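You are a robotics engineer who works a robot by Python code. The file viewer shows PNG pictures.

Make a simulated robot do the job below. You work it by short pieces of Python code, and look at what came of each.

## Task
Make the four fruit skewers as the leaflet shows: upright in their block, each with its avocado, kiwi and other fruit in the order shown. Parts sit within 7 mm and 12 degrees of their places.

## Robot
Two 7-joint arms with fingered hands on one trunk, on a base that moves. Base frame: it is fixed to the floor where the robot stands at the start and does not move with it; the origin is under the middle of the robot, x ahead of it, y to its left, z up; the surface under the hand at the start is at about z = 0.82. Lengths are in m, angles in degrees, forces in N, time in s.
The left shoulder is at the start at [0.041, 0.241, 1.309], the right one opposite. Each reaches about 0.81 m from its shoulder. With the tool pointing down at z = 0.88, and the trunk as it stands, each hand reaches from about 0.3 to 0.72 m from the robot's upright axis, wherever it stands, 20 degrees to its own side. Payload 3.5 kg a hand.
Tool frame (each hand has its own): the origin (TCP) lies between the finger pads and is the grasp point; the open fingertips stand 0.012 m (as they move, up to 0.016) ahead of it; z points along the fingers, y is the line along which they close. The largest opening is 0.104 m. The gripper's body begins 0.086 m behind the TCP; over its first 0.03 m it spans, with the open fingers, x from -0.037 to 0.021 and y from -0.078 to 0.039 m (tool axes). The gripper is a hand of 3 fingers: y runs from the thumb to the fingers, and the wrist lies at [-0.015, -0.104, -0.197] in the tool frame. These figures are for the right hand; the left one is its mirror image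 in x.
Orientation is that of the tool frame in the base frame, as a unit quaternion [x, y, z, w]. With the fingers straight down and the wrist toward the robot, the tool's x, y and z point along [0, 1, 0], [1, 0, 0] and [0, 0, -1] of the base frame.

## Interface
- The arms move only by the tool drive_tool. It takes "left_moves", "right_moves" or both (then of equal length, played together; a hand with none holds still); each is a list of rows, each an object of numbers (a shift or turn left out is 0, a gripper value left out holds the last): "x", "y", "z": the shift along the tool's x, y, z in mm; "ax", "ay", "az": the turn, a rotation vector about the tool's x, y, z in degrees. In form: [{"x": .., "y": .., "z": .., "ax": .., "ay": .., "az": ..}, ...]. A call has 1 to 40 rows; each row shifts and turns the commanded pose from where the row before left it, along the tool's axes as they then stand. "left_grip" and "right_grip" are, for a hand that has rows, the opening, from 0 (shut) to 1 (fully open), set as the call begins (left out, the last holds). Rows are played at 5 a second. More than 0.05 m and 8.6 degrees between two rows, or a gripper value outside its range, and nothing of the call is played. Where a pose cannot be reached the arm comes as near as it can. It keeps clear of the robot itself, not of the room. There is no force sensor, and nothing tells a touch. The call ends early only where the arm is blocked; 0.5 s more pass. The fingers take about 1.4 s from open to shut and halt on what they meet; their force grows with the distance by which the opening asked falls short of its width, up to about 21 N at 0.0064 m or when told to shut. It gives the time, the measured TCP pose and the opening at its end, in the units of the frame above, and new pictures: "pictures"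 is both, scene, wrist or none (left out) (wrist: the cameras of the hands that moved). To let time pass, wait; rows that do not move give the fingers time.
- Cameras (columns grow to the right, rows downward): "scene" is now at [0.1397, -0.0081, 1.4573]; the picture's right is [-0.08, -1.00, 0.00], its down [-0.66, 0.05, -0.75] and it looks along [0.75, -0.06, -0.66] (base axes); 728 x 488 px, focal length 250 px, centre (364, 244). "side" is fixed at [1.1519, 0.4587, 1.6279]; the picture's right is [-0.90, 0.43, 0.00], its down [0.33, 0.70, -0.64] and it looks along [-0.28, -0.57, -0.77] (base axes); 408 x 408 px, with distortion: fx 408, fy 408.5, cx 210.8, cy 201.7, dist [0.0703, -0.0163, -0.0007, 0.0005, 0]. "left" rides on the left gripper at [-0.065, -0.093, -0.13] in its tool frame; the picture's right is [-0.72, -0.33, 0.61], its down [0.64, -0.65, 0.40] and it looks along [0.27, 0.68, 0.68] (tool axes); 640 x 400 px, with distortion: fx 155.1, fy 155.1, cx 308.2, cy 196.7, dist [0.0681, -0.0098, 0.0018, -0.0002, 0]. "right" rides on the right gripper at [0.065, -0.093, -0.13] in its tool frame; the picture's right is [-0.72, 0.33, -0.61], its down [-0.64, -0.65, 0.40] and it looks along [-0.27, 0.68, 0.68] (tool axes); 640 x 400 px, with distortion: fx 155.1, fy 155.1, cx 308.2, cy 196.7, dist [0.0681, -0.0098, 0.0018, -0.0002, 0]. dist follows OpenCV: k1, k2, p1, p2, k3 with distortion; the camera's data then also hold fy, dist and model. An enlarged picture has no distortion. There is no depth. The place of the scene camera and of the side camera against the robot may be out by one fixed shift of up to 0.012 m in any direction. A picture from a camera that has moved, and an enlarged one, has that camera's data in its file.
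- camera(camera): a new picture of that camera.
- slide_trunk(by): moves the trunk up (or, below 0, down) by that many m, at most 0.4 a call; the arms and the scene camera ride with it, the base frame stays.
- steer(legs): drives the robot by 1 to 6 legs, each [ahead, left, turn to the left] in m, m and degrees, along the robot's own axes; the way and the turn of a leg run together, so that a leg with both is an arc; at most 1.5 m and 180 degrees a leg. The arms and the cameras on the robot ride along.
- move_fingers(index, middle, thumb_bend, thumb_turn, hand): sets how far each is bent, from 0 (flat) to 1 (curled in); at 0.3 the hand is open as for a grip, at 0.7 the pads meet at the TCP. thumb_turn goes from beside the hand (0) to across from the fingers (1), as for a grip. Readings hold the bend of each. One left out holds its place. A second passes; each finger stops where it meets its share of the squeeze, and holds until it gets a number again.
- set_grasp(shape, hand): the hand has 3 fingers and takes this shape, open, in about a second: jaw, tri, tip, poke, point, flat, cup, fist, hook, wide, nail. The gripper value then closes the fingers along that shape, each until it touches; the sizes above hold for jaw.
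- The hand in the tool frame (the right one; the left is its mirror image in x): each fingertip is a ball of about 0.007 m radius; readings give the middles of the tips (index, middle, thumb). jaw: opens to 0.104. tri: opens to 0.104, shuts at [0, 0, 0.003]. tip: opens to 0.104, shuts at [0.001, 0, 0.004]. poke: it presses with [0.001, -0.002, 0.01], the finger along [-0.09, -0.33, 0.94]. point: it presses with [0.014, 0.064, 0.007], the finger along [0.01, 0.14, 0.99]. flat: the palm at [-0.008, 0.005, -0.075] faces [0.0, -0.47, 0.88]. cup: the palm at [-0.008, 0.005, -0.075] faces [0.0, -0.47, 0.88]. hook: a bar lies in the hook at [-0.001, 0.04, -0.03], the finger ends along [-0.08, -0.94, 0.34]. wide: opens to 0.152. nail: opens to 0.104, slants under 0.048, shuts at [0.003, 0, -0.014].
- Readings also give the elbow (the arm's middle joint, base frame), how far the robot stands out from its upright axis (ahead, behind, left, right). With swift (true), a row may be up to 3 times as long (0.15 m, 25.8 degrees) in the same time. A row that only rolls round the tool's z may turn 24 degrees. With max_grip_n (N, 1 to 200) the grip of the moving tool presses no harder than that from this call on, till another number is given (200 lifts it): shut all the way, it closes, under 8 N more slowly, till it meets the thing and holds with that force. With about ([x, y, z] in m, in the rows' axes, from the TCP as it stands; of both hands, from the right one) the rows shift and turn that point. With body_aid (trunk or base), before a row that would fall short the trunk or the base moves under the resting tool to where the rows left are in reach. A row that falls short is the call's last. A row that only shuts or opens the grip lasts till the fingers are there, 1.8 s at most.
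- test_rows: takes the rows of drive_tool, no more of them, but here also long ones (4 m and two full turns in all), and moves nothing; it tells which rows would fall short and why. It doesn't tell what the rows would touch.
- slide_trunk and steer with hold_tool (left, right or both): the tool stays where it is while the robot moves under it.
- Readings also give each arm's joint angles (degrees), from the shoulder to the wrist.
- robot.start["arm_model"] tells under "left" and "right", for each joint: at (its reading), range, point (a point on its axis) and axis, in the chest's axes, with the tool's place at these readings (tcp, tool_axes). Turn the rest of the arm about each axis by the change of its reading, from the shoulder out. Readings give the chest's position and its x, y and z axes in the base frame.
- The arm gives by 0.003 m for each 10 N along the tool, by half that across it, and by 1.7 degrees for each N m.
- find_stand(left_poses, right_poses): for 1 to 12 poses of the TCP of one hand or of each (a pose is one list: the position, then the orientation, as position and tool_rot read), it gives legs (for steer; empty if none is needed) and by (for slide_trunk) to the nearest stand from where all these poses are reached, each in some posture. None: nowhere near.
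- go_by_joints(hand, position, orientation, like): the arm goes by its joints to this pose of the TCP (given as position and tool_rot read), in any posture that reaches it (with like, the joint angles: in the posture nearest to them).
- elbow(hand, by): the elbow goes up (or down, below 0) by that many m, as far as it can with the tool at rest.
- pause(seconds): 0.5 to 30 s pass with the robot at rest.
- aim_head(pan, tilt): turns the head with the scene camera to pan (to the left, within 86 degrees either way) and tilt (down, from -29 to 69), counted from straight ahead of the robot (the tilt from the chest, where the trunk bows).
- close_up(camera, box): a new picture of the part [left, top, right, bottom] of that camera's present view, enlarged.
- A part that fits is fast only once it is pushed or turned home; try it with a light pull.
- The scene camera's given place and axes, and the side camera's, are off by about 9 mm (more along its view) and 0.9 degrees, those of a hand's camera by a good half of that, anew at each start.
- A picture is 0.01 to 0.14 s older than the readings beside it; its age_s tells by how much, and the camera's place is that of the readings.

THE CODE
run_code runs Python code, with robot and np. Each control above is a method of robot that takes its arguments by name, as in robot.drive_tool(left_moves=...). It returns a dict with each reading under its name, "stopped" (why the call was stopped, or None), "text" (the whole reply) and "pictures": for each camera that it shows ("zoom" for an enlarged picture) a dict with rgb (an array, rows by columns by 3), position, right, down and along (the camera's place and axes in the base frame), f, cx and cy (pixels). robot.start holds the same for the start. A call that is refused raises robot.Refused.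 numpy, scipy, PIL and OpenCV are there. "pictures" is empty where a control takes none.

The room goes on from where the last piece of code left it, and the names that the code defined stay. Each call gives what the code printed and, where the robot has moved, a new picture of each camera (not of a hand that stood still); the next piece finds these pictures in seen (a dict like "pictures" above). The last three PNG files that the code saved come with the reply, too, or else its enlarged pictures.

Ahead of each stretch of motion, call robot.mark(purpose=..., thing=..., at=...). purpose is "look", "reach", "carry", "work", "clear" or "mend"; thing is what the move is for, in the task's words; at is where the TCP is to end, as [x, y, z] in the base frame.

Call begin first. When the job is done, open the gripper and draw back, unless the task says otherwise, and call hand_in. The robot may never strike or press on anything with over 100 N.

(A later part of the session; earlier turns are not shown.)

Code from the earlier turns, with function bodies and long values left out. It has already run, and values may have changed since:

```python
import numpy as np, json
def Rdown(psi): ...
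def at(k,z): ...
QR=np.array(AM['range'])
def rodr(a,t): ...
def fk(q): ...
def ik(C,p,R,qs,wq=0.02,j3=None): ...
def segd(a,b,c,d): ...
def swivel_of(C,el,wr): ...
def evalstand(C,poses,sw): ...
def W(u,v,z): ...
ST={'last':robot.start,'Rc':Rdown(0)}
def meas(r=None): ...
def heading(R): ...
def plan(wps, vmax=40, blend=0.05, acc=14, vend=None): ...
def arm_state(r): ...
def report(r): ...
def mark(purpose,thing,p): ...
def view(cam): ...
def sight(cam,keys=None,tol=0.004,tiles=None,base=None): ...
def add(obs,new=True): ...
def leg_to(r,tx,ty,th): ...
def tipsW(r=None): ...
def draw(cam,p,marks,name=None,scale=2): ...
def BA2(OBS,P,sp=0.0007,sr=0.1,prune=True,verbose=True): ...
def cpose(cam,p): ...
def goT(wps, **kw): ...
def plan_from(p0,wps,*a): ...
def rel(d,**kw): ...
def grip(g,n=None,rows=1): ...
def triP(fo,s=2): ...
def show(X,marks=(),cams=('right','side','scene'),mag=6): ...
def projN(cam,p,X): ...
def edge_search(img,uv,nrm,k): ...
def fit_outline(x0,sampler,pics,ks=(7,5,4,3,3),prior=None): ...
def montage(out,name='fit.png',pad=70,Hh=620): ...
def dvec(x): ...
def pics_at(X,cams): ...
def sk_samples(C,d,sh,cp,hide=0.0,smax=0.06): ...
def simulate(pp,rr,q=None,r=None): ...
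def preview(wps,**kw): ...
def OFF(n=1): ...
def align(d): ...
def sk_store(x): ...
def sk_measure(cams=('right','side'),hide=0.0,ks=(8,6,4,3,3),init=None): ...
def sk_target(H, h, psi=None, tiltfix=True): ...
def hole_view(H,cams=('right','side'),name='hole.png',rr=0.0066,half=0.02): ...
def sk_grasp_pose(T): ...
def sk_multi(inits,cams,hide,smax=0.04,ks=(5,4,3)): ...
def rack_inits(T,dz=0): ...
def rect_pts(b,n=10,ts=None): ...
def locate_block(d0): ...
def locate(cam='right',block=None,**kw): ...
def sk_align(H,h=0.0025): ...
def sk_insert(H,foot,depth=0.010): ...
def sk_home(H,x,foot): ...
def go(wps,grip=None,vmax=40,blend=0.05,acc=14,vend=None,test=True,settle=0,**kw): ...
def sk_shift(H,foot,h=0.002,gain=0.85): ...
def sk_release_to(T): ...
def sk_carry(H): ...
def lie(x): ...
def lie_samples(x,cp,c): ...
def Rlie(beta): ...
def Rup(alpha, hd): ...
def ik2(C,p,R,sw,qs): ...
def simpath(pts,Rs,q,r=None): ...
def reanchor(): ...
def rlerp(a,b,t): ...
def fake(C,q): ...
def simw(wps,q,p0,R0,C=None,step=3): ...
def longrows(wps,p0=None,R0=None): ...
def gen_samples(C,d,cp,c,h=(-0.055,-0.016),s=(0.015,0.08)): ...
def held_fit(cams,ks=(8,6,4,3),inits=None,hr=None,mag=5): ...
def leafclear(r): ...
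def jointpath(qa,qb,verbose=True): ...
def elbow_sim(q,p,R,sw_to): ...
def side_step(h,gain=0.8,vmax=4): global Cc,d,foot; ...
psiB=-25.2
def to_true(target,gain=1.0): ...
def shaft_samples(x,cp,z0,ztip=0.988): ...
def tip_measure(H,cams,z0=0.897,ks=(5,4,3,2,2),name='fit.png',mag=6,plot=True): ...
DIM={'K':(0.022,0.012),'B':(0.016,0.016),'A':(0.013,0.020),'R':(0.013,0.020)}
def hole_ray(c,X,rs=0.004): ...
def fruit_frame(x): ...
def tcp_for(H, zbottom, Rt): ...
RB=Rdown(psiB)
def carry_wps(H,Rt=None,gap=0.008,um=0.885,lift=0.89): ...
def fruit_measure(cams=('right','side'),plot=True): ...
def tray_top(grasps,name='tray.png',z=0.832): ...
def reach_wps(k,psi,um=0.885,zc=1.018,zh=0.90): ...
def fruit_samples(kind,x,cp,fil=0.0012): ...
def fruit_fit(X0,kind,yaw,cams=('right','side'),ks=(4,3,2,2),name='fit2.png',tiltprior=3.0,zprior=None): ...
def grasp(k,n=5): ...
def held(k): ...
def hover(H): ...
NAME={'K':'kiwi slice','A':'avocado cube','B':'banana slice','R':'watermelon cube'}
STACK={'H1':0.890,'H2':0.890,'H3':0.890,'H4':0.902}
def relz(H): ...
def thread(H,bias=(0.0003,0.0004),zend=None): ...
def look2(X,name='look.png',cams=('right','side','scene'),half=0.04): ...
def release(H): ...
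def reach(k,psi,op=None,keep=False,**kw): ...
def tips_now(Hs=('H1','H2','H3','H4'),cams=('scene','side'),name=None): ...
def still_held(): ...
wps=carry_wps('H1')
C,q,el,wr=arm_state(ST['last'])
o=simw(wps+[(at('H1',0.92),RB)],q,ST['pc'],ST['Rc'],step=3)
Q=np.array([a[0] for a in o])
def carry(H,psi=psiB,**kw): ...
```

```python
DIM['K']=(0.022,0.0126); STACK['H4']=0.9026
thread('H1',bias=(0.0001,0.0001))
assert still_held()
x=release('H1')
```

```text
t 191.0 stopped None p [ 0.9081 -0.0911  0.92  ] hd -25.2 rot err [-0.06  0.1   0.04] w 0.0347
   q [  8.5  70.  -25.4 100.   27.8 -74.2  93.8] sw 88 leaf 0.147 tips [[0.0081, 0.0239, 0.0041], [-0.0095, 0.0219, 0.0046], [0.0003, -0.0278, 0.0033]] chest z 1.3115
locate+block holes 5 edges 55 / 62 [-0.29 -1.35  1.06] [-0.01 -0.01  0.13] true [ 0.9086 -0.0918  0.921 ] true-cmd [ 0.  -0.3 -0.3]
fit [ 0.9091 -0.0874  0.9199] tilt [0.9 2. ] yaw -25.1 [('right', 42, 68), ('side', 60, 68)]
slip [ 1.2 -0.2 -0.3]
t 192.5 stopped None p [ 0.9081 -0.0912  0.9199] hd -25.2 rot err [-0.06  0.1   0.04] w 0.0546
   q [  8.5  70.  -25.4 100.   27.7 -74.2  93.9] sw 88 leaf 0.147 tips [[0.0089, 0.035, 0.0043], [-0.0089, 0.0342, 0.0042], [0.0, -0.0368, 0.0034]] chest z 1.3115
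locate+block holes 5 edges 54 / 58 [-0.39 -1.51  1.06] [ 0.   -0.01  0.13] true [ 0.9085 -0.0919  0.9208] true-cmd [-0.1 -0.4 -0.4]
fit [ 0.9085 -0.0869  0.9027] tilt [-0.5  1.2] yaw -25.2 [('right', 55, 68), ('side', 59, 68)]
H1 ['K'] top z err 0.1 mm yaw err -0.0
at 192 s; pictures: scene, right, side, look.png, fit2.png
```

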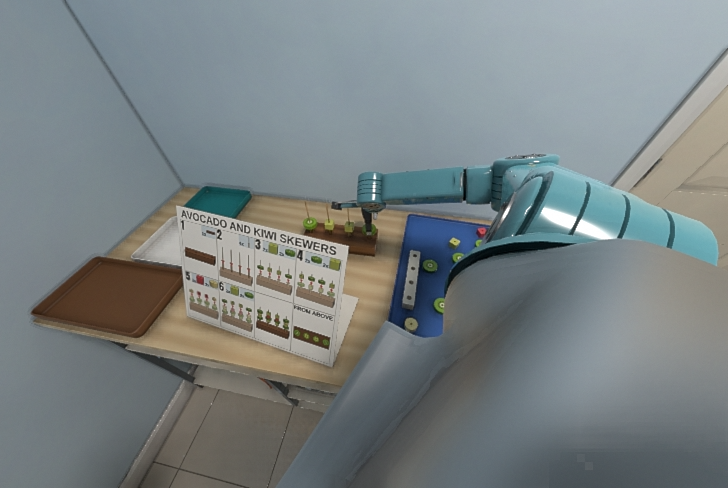

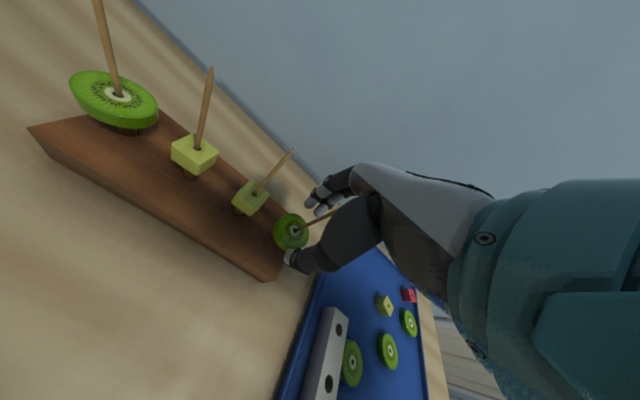

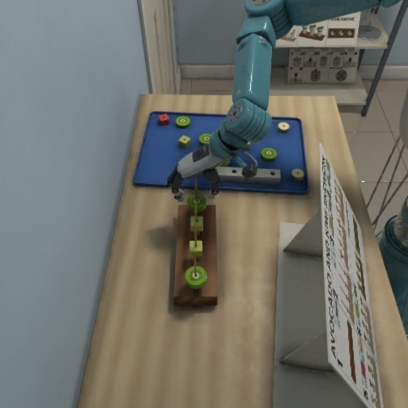

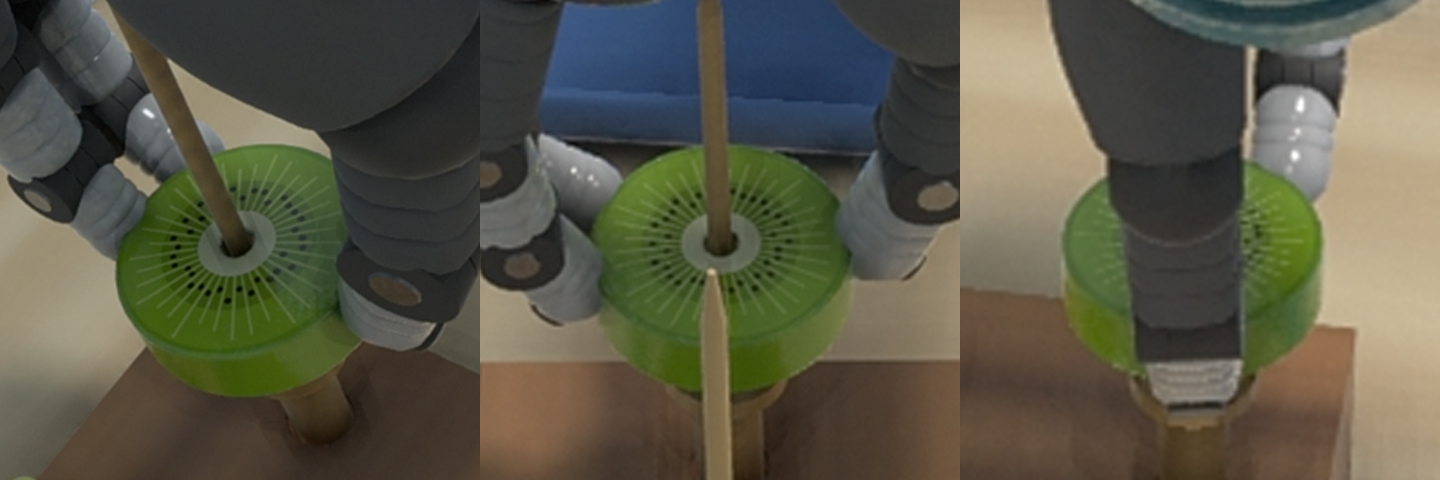

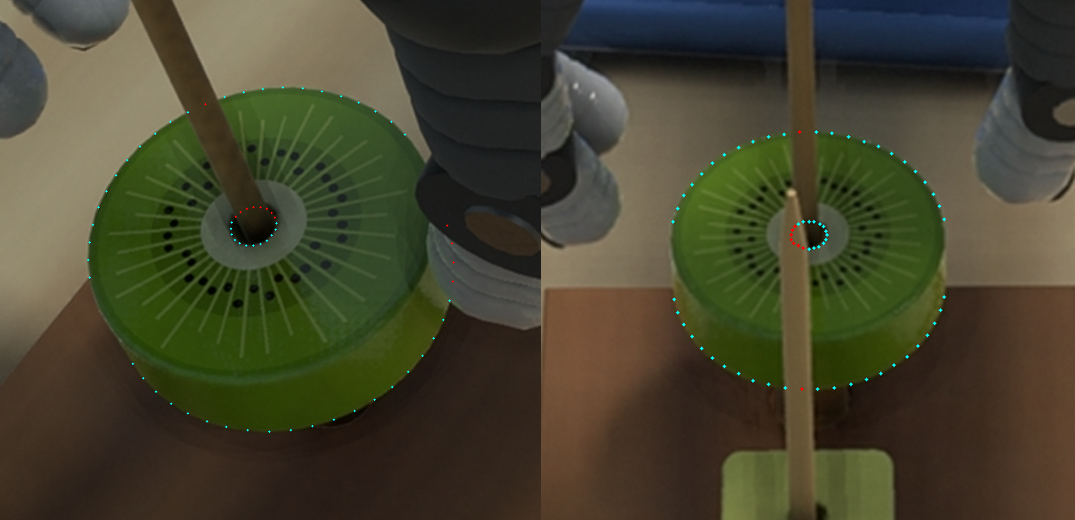

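```python
reach('A1',-58.2)
grasp('A1')
tips_now()
```

```text
end q [  2.  91. -64.  87.  37. -43. 142.] sw 150 min leaf 0.149 limit margin 29
t 195.6 stopped None p [ 0.8236 -0.3531  0.8695] hd -58.1 rot err [ 0.14 -0.08  0.11] w 0.0387
   q [  2.1  96.8 -65.6  92.3  38.1 -42.1 143.7] sw 152 leaf 0.304 tips [[0.0085, 0.026, 0.0038], [-0.0096, 0.026, 0.004], [-0.0007, -0.0275, 0.0034]] chest z 1.3115
locate right 2 [ 0.09 -0.19  0.71] [-0.01  0.01  0.02] max 0.14
   true [ 0.8247 -0.3538  0.8714] true-cmd [-0.2 -0.6 -0.8] rot [ 0.03 -0.23  0.09]
A1 seen by side at [0. 0. 0.] [0.43 0.91]
t 196.6 stopped None p [ 0.8242 -0.3508  0.8411] hd -58.1 rot err [ 0.14 -0.08  0.11] w 0.0387
   q [  2.3  91.1 -65.1  87.2  36.2 -42.5 143. ] sw 150 leaf 0.304 tips [[0.0085, 0.026, 0.0038], [-0.0096, 0.026, 0.004], [-0.0007, -0.0275, 0.0034]] chest z 1.3115
t 198.2 stopped None p [ 0.8242 -0.3511  0.8415] hd -58.1 rot err [ 0.14 -0.08  0.11] w 0.0239
   q [  2.3  91.2 -65.1  87.3  36.2 -42.5 143.1] sw 150 leaf 0.304 tips [[0.009, 0.0183, 0.0026], [-0.0086, 0.0158, 0.0033], [-0.0002, -0.02, 0.0034]] chest z 1.3115
locate right 1 [-0.37 -1.71  1.41] [-0.01  0.01  0.  ] max 0.03
   true [ 0.8257 -0.3519  0.8437] true-cmd [-0.3  0.7  0.4] rot [ 0.16 -0.11  0.11]
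hole [ 0.8251 -0.3508  0.8448] moved [-0.9  2.1  0. ] (np.float64(0.37756166882911996), np.float64(0.8366668514838814))
fit [ 0.8251 -0.3499  0.846 ] tilt [-0.7 -0.4] yaw -63.2 [('right', 46, 84), ('side', 75, 84)]
in tool [ 0.1 -1.2 -1.1] dyaw -5.1
H1 tip [ 0.9085 -0.0874  0.988 ] off hole [-0.2  0.1] [('scene', 52, 52), ('side', 51, 52)]
H2 tip [ 0.9354 -0.0297  0.988 ] off hole [-0.4 -0. ] [('scene', 52, 52), ('side', 48, 52)]
H3 tip [0.9626 0.0283 0.988 ] off hole [-0.5  0.2] [('scene', 52, 52), ('side', 48, 52)]
H4 tip [0.9897 0.0864 0.988 ] off hole [-0.6  0.4] [('scene', 52, 52), ('side', 46, 52)]
at 198 s; pictures: scene, right, side, fit2.png
```

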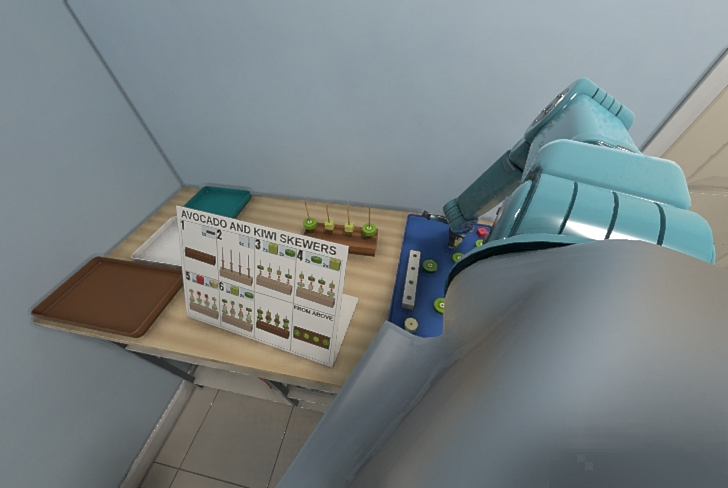

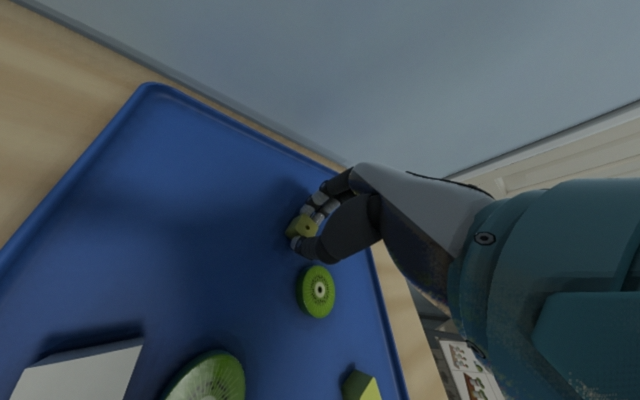

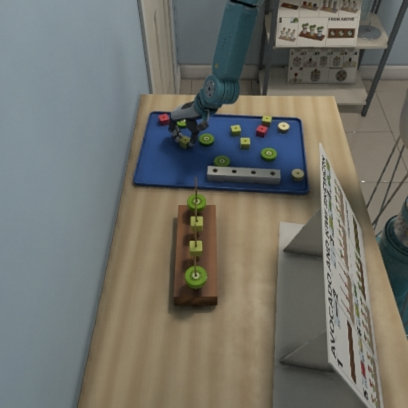

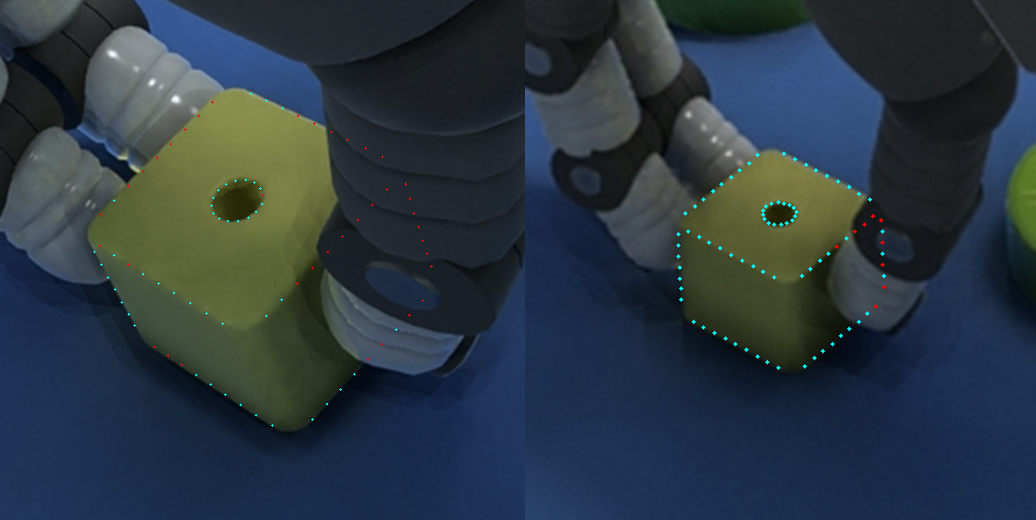

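```python
psi=psiB-ST['dyaw']; wps=carry_wps('H4',Rdown(psi)); C,q,el,wr=arm_state(ST['last']); o=simw(wps+[(at('H4',0.922),Rdown(psi))],q,ST['pc'],ST['Rc'],step=3)
carry('H4',psi)
```

```text
0 [0.89 0.09 0.85] [  2.  93. -65.  88.  37. -43. 142.] 150 0.304
3 [0.89 0.12 0.91] [  4. 102. -63.  99.  40. -44. 139.] 149 0.286
6 [0.89 0.21 0.96] [  6. 106. -52. 106.  43. -48. 122.] 137 0.25
9 [0.88 0.3  1.01] [  6. 104. -35. 106.  50. -52.  99.] 122 0.241
12 [0.86 0.4  1.03] [ 23.  70. -21. 100.  36. -84.  76.] 76 0.211
15 [0.84 0.51 1.03] [ 45.  50. -31.  85.  23. -92.  71.] 58 0.162
18 [0.82 0.56 0.97] [ 49.  40. -37.  70.  17. -84.  72.] 55 0.114
21 [0.82 0.56 0.92] [ 46.  37. -38.  64.  15. -77.  74.] 55 0.094
21 [0.82 0.56 0.92] [ 46.  37. -38.  64.  15. -77.  74.] 55 0.094
end q [ 46.  37. -38.  64.  15. -77.  74.] sw 55 min leaf 0.094 limit margin 23
t 202.2 stopped None p [0.9886 0.0862 1.0139] hd -20.0 rot err [0.09 0.07 0.11] w 0.0227
   q [ 50.8  40.9 -33.8  75.3  17.7 -90.8  69.5] sw 53 leaf 0.130 tips [[0.0088, 0.0181, 0.0039], [-0.0086, 0.0158, 0.0033], [-0.0002, -0.02, 0.0034]] chest z 1.3107
locate+block holes 2 edges 56 / 64 [-0.52 -0.81 -0.25] [-0.01  0.01 -0.01] true [0.9888 0.0856 1.0151] true-cmd [-1.5 -0.6 -0.3]
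{'right': (np.float64(0.51), np.float64(0.85)), 'side': (np.float64(0.59), np.float64(0.97))}
hole [0.9876 0.0864 1.0162] [0.02, 0.02] in tool [ 0.41 -1.43 -1.13] was [ 0.11 -1.16 -1.13]
fit [0.9875 0.0863 1.0164] tilt [ 0.7 -1.5] yaw -23.7 [('right', 46, 84), ('side', 76, 84)]
underside hole [0.9873 0.087  0.9954] tip-bot [ 2.4 -0.6 -7.4] tip-top [ 2.2 -0.1]
at 202 s; pictures: scene, right, side, fit2.png
```

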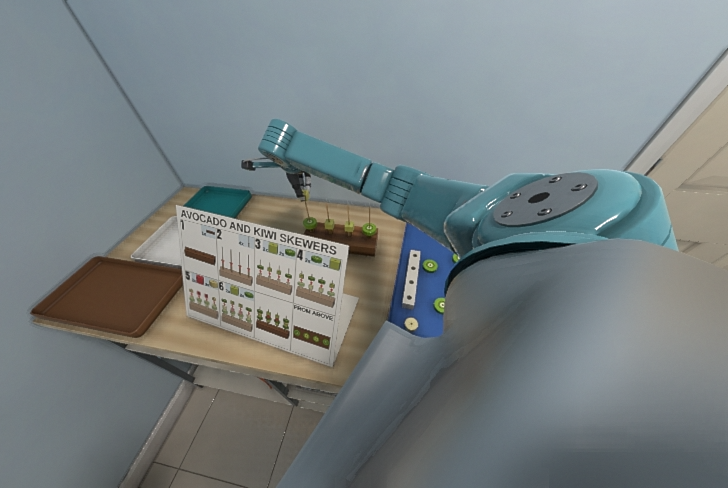

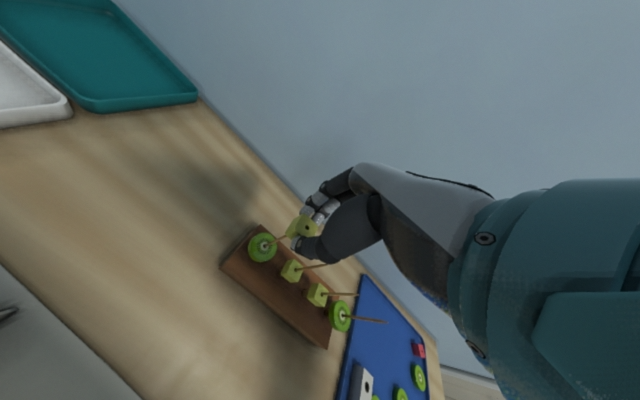

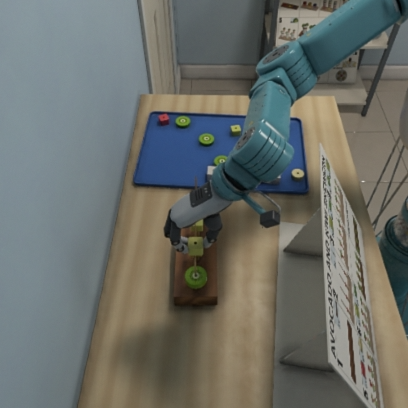

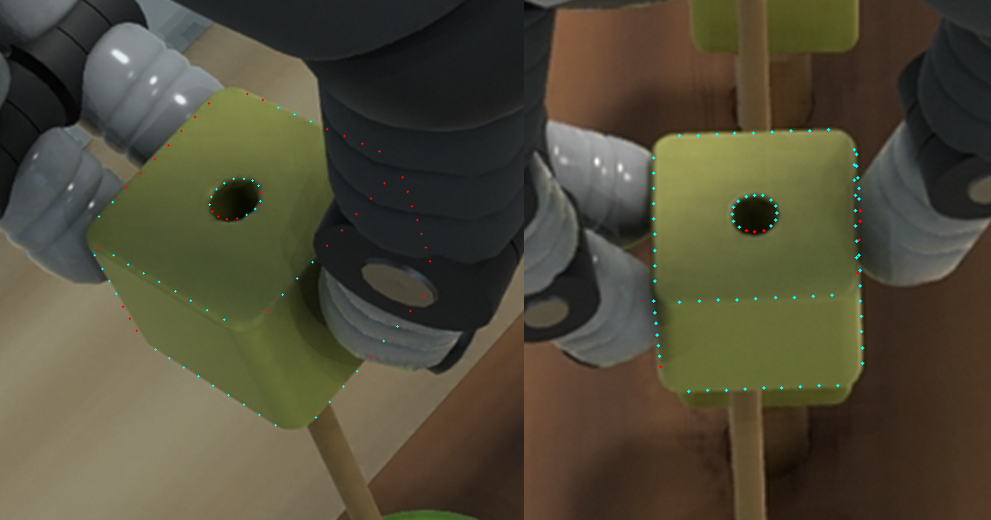

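```python
def autobias():
    return 0.5*((ST['true'][0]-ST['pc'])[:2]-np.array([0.0,-0.0003]))
print(autobias())
thread('H4',bias=autobias())
assert still_held()
x=release('H4')
```

```text
[-0.0008 -0.0002]
t 204.6 stopped None p [0.9906 0.0861 0.9238] hd -20.0 rot err [0.09 0.07 0.11] w 0.0227
   q [ 46.   37.1 -37.   64.5  14.4 -77.4  73.7] sw 55 leaf 0.093 tips [[0.0088, 0.0181, 0.0039], [-0.0086, 0.0158, 0.0033], [-0.0002, -0.02, 0.0034]] chest z 1.3105
locate+block holes 0 edges 42 / 53 [-0.59 -1.08  0.61] [-0.06  0.    0.07] true [0.9901 0.0849 0.9238] true-cmd [-2.  -0.5  0. ]
fit [0.989  0.0855 0.9249] tilt [ 0.8 -2. ] yaw -24.1 [('right', 45, 84), ('side', 71, 84)]
slip [-0.3  0.2  0. ]
t 205.7 stopped None p [0.9907 0.0858 0.924 ] hd -20.0 rot err [0.09 0.07 0.11] w 0.0359
   q [ 45.9  37.1 -37.   64.5  14.4 -77.4  73.7] sw 55 leaf 0.093 tips [[0.0086, 0.026, 0.0042], [-0.0076, 0.026, 0.0041], [0.0005, -0.0263, 0.0031]] chest z 1.3105
locate+block holes 0 edges 48 / 56 [-0.76 -1.27  0.82] [-0.03  0.    0.11] true [0.9902 0.0846 0.9242] true-cmd [-1.9 -0.8  0.4]
fit [0.9889 0.085  0.9232] tilt [ 0.2 -2.1] yaw -24.0 [('right', 45, 84), ('side', 70, 84)]
H4 ['K', 'A'] top z err -0.2 mm yaw err 1.2
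at 206 s; pictures: scene, right, side, look.png, fit2.png
```

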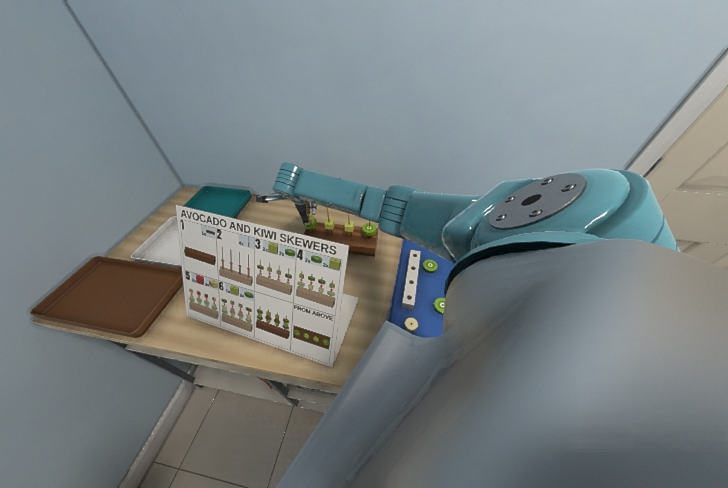

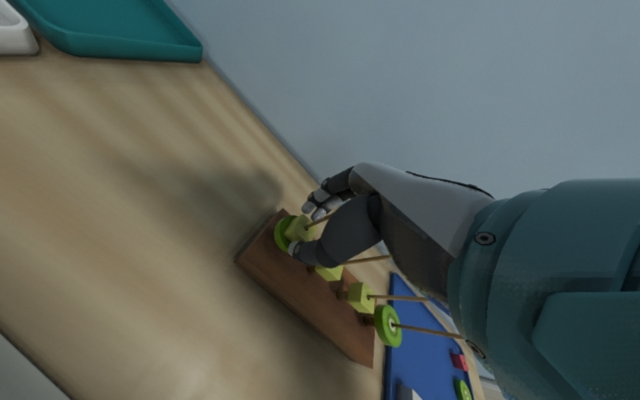

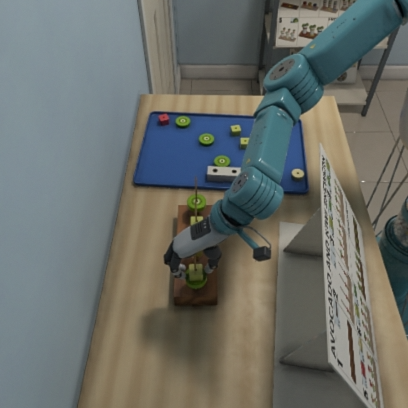

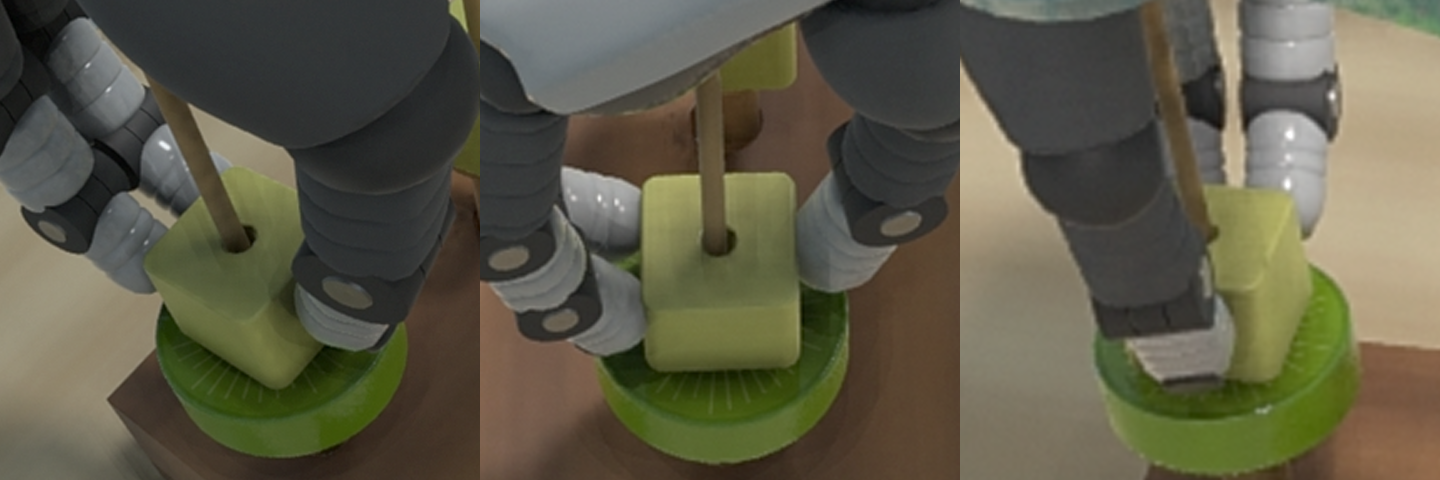

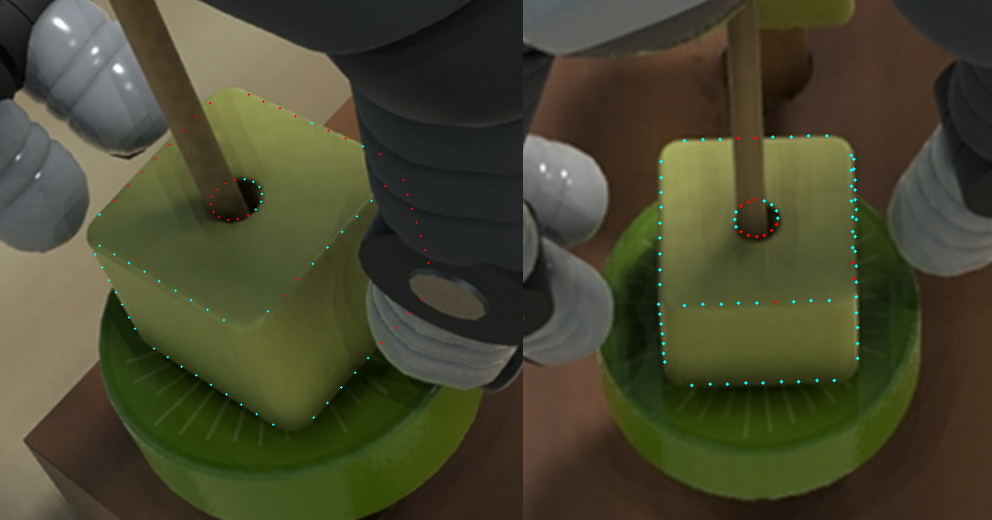

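```python
def autobias():
    return 0.25*((ST['true'][0]-ST['pc'])[:2]-np.array([0.0,-0.0003]))
OFFT=np.array([0.0003,0.0,0.0003])
reach('K3',-32)
grasp('K3',n=4)
tips_now()
```

```text
end q [ 19.  96. -96. 100.  -6. -39. 164.] sw 168 min leaf 0.098 limit margin 8
t 210.1 stopped None p [ 0.7629 -0.3348  0.865 ] hd -31.7 rot err [0.26 0.01 0.31] w 0.0553
   q [ 21.4 101.3 -97.3 105.4  -5.1 -38.8 161.5] sw 166 leaf 0.318 tips [[0.0088, 0.0361, 0.0038], [-0.0086, 0.0361, 0.0044], [-0.0007, -0.0352, 0.0026]] chest z 1.3107
locate right 3 [ 0.19 -0.84  0.86] [-0.01  0.    0.01] max 0.09
   true [ 0.7641 -0.336   0.867 ] true-cmd [-0.1  1.6 -0.5] rot [0.24 0.01 0.26]
K3 seen by side at [0.  0.1 0. ] [0.41 0.89]
t 211.2 stopped None p [ 0.7652 -0.3386  0.8361] hd -31.7 rot err [0.1  0.06 0.31] w 0.0553
   q [ 21.   95.8 -98.6  99.6  -6.8 -38.8 164.3] sw 168 leaf 0.323 tips [[0.0088, 0.0361, 0.0038], [-0.0086, 0.0361, 0.0044], [-0.0007, -0.0352, 0.0026]] chest z 1.3107
t 212.6 stopped None p [ 0.7651 -0.3384  0.8364] hd -31.7 rot err [0.1  0.06 0.25] w 0.0363
   q [ 21.   95.8 -98.6  99.7  -6.8 -38.8 164.3] sw 168 leaf 0.323 tips [[0.0091, 0.0261, 0.0042], [-0.0076, 0.0252, 0.0038], [0.0, -0.027, 0.003]] chest z 1.3107
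locate right 3 [ 0.7  -0.82  0.05] [-0.04  0.01  0.07] max 0.26
   true [ 0.7655 -0.338   0.8382] true-cmd [ 1.   0.8 -0. ] rot [ 0.23 -0.    0.25]
hole [ 0.7641 -0.3375  0.8368] moved [-0.4  0.   0. ] (np.float64(0.4258754260937004), np.float64(0.8747187878062299))
fit [ 0.7641 -0.3374  0.837 ] tilt [0.  1.2] yaw -31.7 [('right', 54, 68), ('side', 68, 68)]
in tool [-0.3 -1.4  1.4] dyaw 0.0
H1 tip [ 0.9085 -0.0874  0.988 ] off hole [-0.1  0.1] [('scene', 52, 52), ('side', 51, 52)]
H2 tip [ 0.9357 -0.0296  0.988 ] off hole [-0.2  0. ] [('scene', 52, 52), ('side', 49, 52)]
H3 tip [0.9626 0.0284 0.988 ] off hole [-0.4  0.3] [('scene', 52, 52), ('side', 48, 52)]
H4 tip [0.9899 0.0863 0.988 ] off hole [-0.4  0.4] [('scene', 52, 52), ('side', 52, 52)]
at 213 s; pictures: scene, right, side, fit2.png
```

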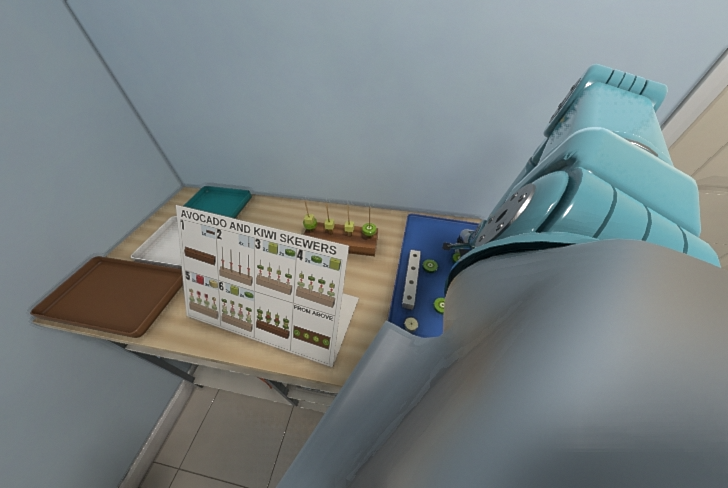

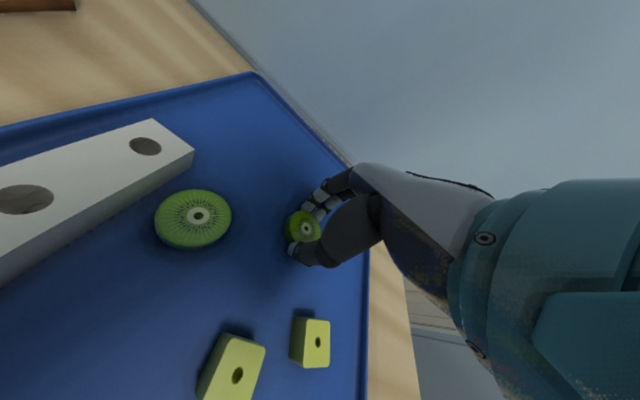

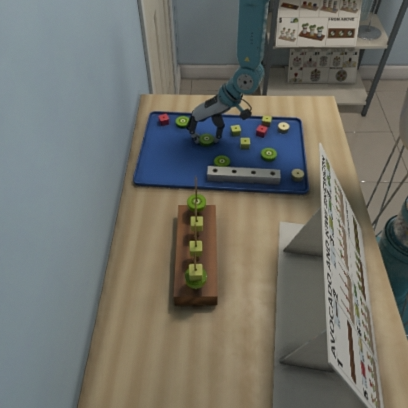

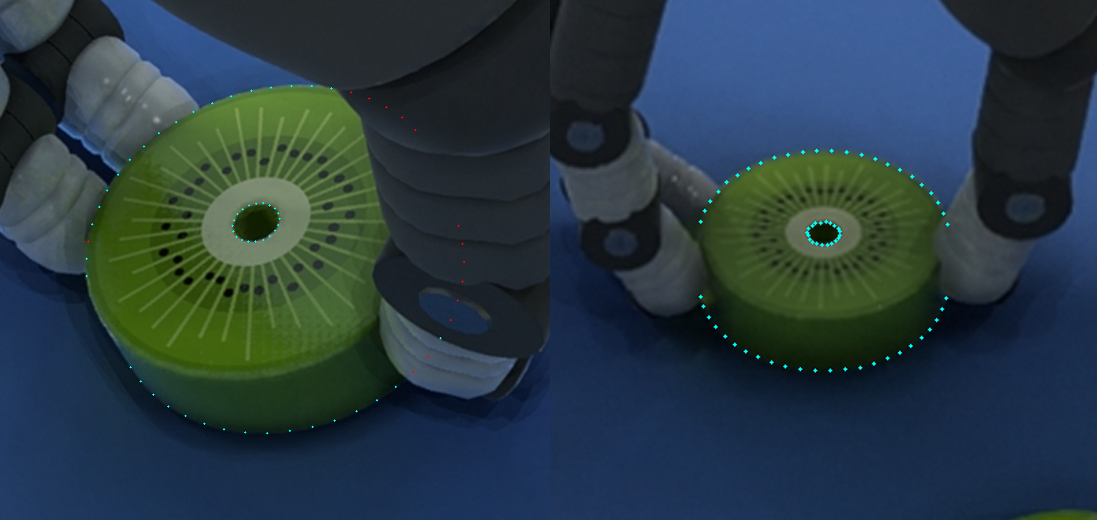

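```python
def simseq(seq,q,C,p0,R0,verbose=True):
    # seq: list of ('place',H,z,psi) / ('pick',k,psi) / ('trunk',dz) / ('sw',value)
    sv=dict(ST); res=[]
    try:
        ST['pc']=p0.copy(); ST['Rc']=R0
        for s in seq:
            if s[0]=='trunk':
                # tool rides with the trunk
                C=(C[0]+[0,0,s[1]],C[1]); ST['pc']=ST['pc']+[0,0,s[1]]; continue
            if s[0]=='sw':
                ST['last']=fake(C,q); q=elbow_sim(q,ST['pc'],ST['Rc'],s[1])[0]; continue
            if s[0]=='place':
                Rt=Rdown(s[3]); wps=carry_wps(s[1],Rt)+[(at(s[1],s[2]),Rt)]
            else: wps=reach_wps(s[1],s[2]); Rt=Rdown(s[2])
            o=simw(wps,q,ST['pc'],ST['Rc'],C=C,step=0); Q=np.array([a[0] for a in o]); q=Q[-1]; ST['pc']=wps[-1][0]; ST['Rc']=Rt
            m=np.minimum(Q-QR[:,0],QR[:,1]-Q); 
            if verbose: print('  ',s[1],q.round(0),'sw %.0f'%o[-1][1],'maxj2 %.0f'%Q[:,1].max(),'margin %.0f(j%d)'%(m.min(),m.min(0).argmin()+1),'leaf %.3f'%min(a[2] for a in o),'step %.0f'%np.abs(np.diff(Q,axis=0)).max())
    finally:
        ST.clear(); ST.update(sv)
    return q,C
C,q,el,wr=arm_state(ST['last'])
base=[('place','H3',0.926,psiB)]
far=[('pick','K1',12),('place','H2',0.926,psiB),('pick','A4',-14.4),('place','H1',0.923,psiB),('pick','R1',-3.8),('place','H3',0.944,psiB)]
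near=[('pick','R2',-53.7),('place','H2',0.944,psiB),('pick','B2',-25),('place','H4',0.94,psiB),('pick','B1',-30),('place','H1',0.94,psiB),('pick','K5',-29),('place','H4',0.955,psiB),('pick','A5',-25),('place','H3',0.965,psiB),('pick','A6',-41),('place','H2',0.965,psiB),('pick','K6',-25),('place','H1',0.955,psiB)]
for nm,seq in {'as is':base+far,'sw45':base+[('sw',45)]+far+near,'sw45 + trunk .07 later':base+[('sw',45)]+far+[('trunk',0.07)]+near}.items():
    print(nm); simseq(seq,q,C,ST['pc'],ST['Rc'])
```

```text
as is
   H3 [ 41.  50. -43.  79.  22. -82.  85.] sw 69 maxj2 109 margin 8(j7) leaf 0.123 step 10
   K1 [ 117.  113. -171.   52.   15.   27.   78.] sw 144 maxj2 117 margin -24(j3) leaf 0.126 step 14
   H2 [ 54.  68. -74.  92.  36. -73. 102.] sw 96 maxj2 114 margin -22(j3) leaf 0.137 step 13
   A4 [  92.  129. -154.  109.  -23.  -29.  125.] sw 144 maxj2 132 margin -7(j3) leaf 0.139 step 9
   H1 [ 58.  79. -87. 100.  36. -66. 108.] sw 108 maxj2 130 margin -6(j3) leaf 0.145 step 10
   R1 [  30.   77. -140.   39.   90.   39.   74.] sw -154 maxj2 114 margin 7(j3) leaf 0.147 step 14
   H3 [  82.   58. -105.   82.   47.  -69.  106.] sw 106 maxj2 112 margin 7(j3) leaf 0.134 step 16
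sw45
   H3 [ 41.  50. -43.  79.  22. -82.  85.] sw 69 maxj2 109 margin 8(j7) leaf 0.123 step 10
   K1 [-30.  39.  62.  52.  81. -53. -60.] sw 58 maxj2 57 margin 16(j6) leaf 0.095 step 13
   H2 [ 16.  40.  -4.  92.   7. -87.  67.] sw 45 maxj2 50 margin 16(j6) leaf 0.113 step 15
   A4 [-48.   6.  54. 109.  37. -43.  10.] sw 71 maxj2 51 margin 12(j1) leaf 0.114 step 9
   H1 [  2.  38.  11. 100.   7. -86.  60.] sw 43 maxj2 45 margin 15(j1) leaf 0.134 step 8
   R1 [-19.  46.  63.  39.  68. -48. -47.] sw 46 maxj2 46 margin 15(j6) leaf 0.135 step 12
   H3 [ 30.  32.  -7.  82.  -1. -89.  62.] sw 34 maxj2 45 margin 15(j6) leaf 0.081 step 14
   R2 [-46.  -8.  46. 125.  -4. -62.  61.] sw 62 maxj2 43 margin 2(j4) leaf 0.083 step 8
   H2 [ 17.  36.   2.  94.   3. -90.  60.] sw 38 maxj2 44 margin 9(j4) leaf 0.109 step 8
   B2 [-48.   7.   6. 134. -27. -69.  75.] sw 40 maxj2 44 margin -13(j4) leaf 0.111 step 8
   H4 [ 43.  27. -16.  64.  -3. -84.  65.] sw 33 maxj2 47 margin -1(j4) leaf 0.060 step 9
   B1 [-59. -18.  44. 125.  14. -35.  32.] sw 91 maxj2 47 margin -2(j1) leaf 0.062 step 9
   H1 [  3.  39.  12. 102.   7. -88.  59.] sw 43 maxj2 45 margin 2(j1) leaf 0.138 step 8
   K5 [-31.  16.  37. 111.   5. -63.  49.] sw 50 maxj2 44 margin 13(j6) leaf 0.140 step 8
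   H4 [ 43.  26. -14.  67.  -4. -86.  63.] sw 30 maxj2 45 margin 16(j6) leaf 0.061 step 8
   A5 [-43.   1.  47. 119.  13. -52.  33.] sw 60 maxj2 45 margin 9(j4) leaf 0.063 step 8
   H3 [ 31.  31.  -4.  84.  -2. -92.  59.] sw 31 maxj2 42 margin 15(j6) leaf 0.082 step 8
   A6 [-48. -16.  57. 121.  16. -47.  32.] sw 71 maxj2 42 margin 4(j4) leaf 0.084 step 8
   H2 [ 18.  32.   7.  96.  -1. -94.  54.] sw 31 maxj2 39 margin 7(j2) leaf 0.105 step 7
   K6 [-45.  -9.  38. 128.  -0. -53.  38.] sw 56 maxj2 39 margin -1(j4) leaf 0.107 step 9
   H1 [  6.  33.  17. 104.   3. -92.  51.] sw 33 maxj2 39 margin 6(j4) leaf 0.134 step 8
sw45 + trunk .07 later
   H3 [ 41.  50. -43.  79.  22. -82.  85.] sw 69 maxj2 109 margin 8(j7) leaf 0.123 step 10
   K1 [-30.  39.  62.  52.  81. -53. -60.] sw 58 maxj2 57 margin 16(j6) leaf 0.095 step 13
   H2 [ 16.  40.  -4.  92.   7. -87.  67.] sw 45 maxj2 50 margin 16(j6) leaf 0.113 step 15
   A4 [-48.   6.  54. 109.  37. -43.  10.] sw 71 maxj2 51 margin 12(j1) leaf 0.114 step 9
   H1 [  2.  38.  11. 100.   7. -86.  60.] sw 43 maxj2 45 margin 15(j1) leaf 0.134 step 8
   R1 [-19.  46.  63.  39.  68. -48. -47.] sw 46 maxj2 46 margin 15(j6) leaf 0.135 step 12
   H3 [ 30.  32.  -7.  82.  -1. -89.  62.] sw 34 maxj2 45 margin 15(j6) leaf 0.081 step 14
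   R2 [-47.   1.  34. 110. -12. -54.  79.] sw 75 maxj2 41 margin 12(j1) leaf 0.125 step 8
   H2 [ 15.  34.  -3.  84.   1. -79.  66.] sw 41 maxj2 44 margin 16(j1) leaf 0.115 step 8
   B2 [-44.  11.   1. 118. -31. -62.  86.] sw 45 maxj2 44 margin -0(j4) leaf 0.118 step 8
   H4 [ 42.  23. -17.  51.  -5. -71.  69.] sw 33 maxj2 46 margin 14(j4) leaf 0.091 step 9
   B1 [-59.  -6.  32. 110.  -9. -27.  61.] sw 106 maxj2 46 margin -4(j1) leaf 0.093 step 9
   H1 [  1.  40.   3.  93.   6. -76.  68.] sw 51 maxj2 47 margin 1(j1) leaf 0.143 step 8
   K5 [-32.  24.  24.  96.  -1. -51.  67.] sw 65 maxj2 46 margin 24(j4) leaf 0.146 step 9
   H4 [ 42.  25. -18.  55.  -4. -74.  69.] sw 34 maxj2 48 margin 27(j6) leaf 0.097 step 8
   A5 [-47.  13.  31. 105.   1. -40.  57.] sw 79 maxj2 48 margin 11(j1) leaf 0.099 step 9
   H3 [ 28.  31. -11.  75.  -1. -81.  67.] sw 37 maxj2 46 margin 15(j1) leaf 0.105 step 9
   A6 [-55.  -2.  38. 106.  -3. -35.  64.] sw 93 maxj2 45 margin 2(j1) leaf 0.108 step 8
   H2 [ 15.  36.  -3.  87.   3. -82.  65.] sw 42 maxj2 45 margin 6(j1) leaf 0.126 step 8
   K6 [-48.   6.  22. 112. -14. -45.  67.] sw 77 maxj2 45 margin 11(j1) leaf 0.129 step 9
   H1 [  1.  40.   5.  95.   7. -79.  66.] sw 49 maxj2 46 margin 14(j1) leaf 0.148 step 8
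at 213 s; pictures: none, as the robot has not moved
```

```python
carry('H3')
```

```text
end q [ 41.  50. -43.  79.  22. -82.  85.] sw 69 min leaf 0.123 limit margin 9
t 216.2 stopped None p [0.9622 0.0291 1.007 ] hd -25.2 rot err [-0.13 -0.22  0.04] w 0.0358
   q [ 45.2  53.5 -38.6  87.7  26.  -92.8  81.2] sw 65 leaf 0.160 tips [[0.0072, 0.0249, 0.0036], [-0.0072, 0.0234, 0.0036], [0.0, -0.027, 0.003]] chest z 1.3117
locate+block holes 3 edges 55 / 65 [-0.71 -1.97 -0.65] [-0.02  0.    0.14] true [0.9631 0.0283 1.0095] true-cmd [-0.5 -0.1 -0.2]
{'right': (np.float64(0.55), np.float64(0.89)), 'side': (np.float64(0.58), np.float64(0.95))}
hole [0.9615 0.0282 1.0075] [0.11, 0.11] in tool [-0.7  -1.42  1.99] was [-0.33 -1.44  1.4 ]
fit [0.9615 0.0284 1.0077] tilt [-0.4  1.6] yaw -25.1 [('right', 48, 68), ('side', 57, 68)]
underside hole [0.9616 0.0279 0.9949] tip-bot [ 1.   0.5 -6.9] tip-top [1.1 0.2]
at 216 s; pictures: scene, right, side, fit2.png
```

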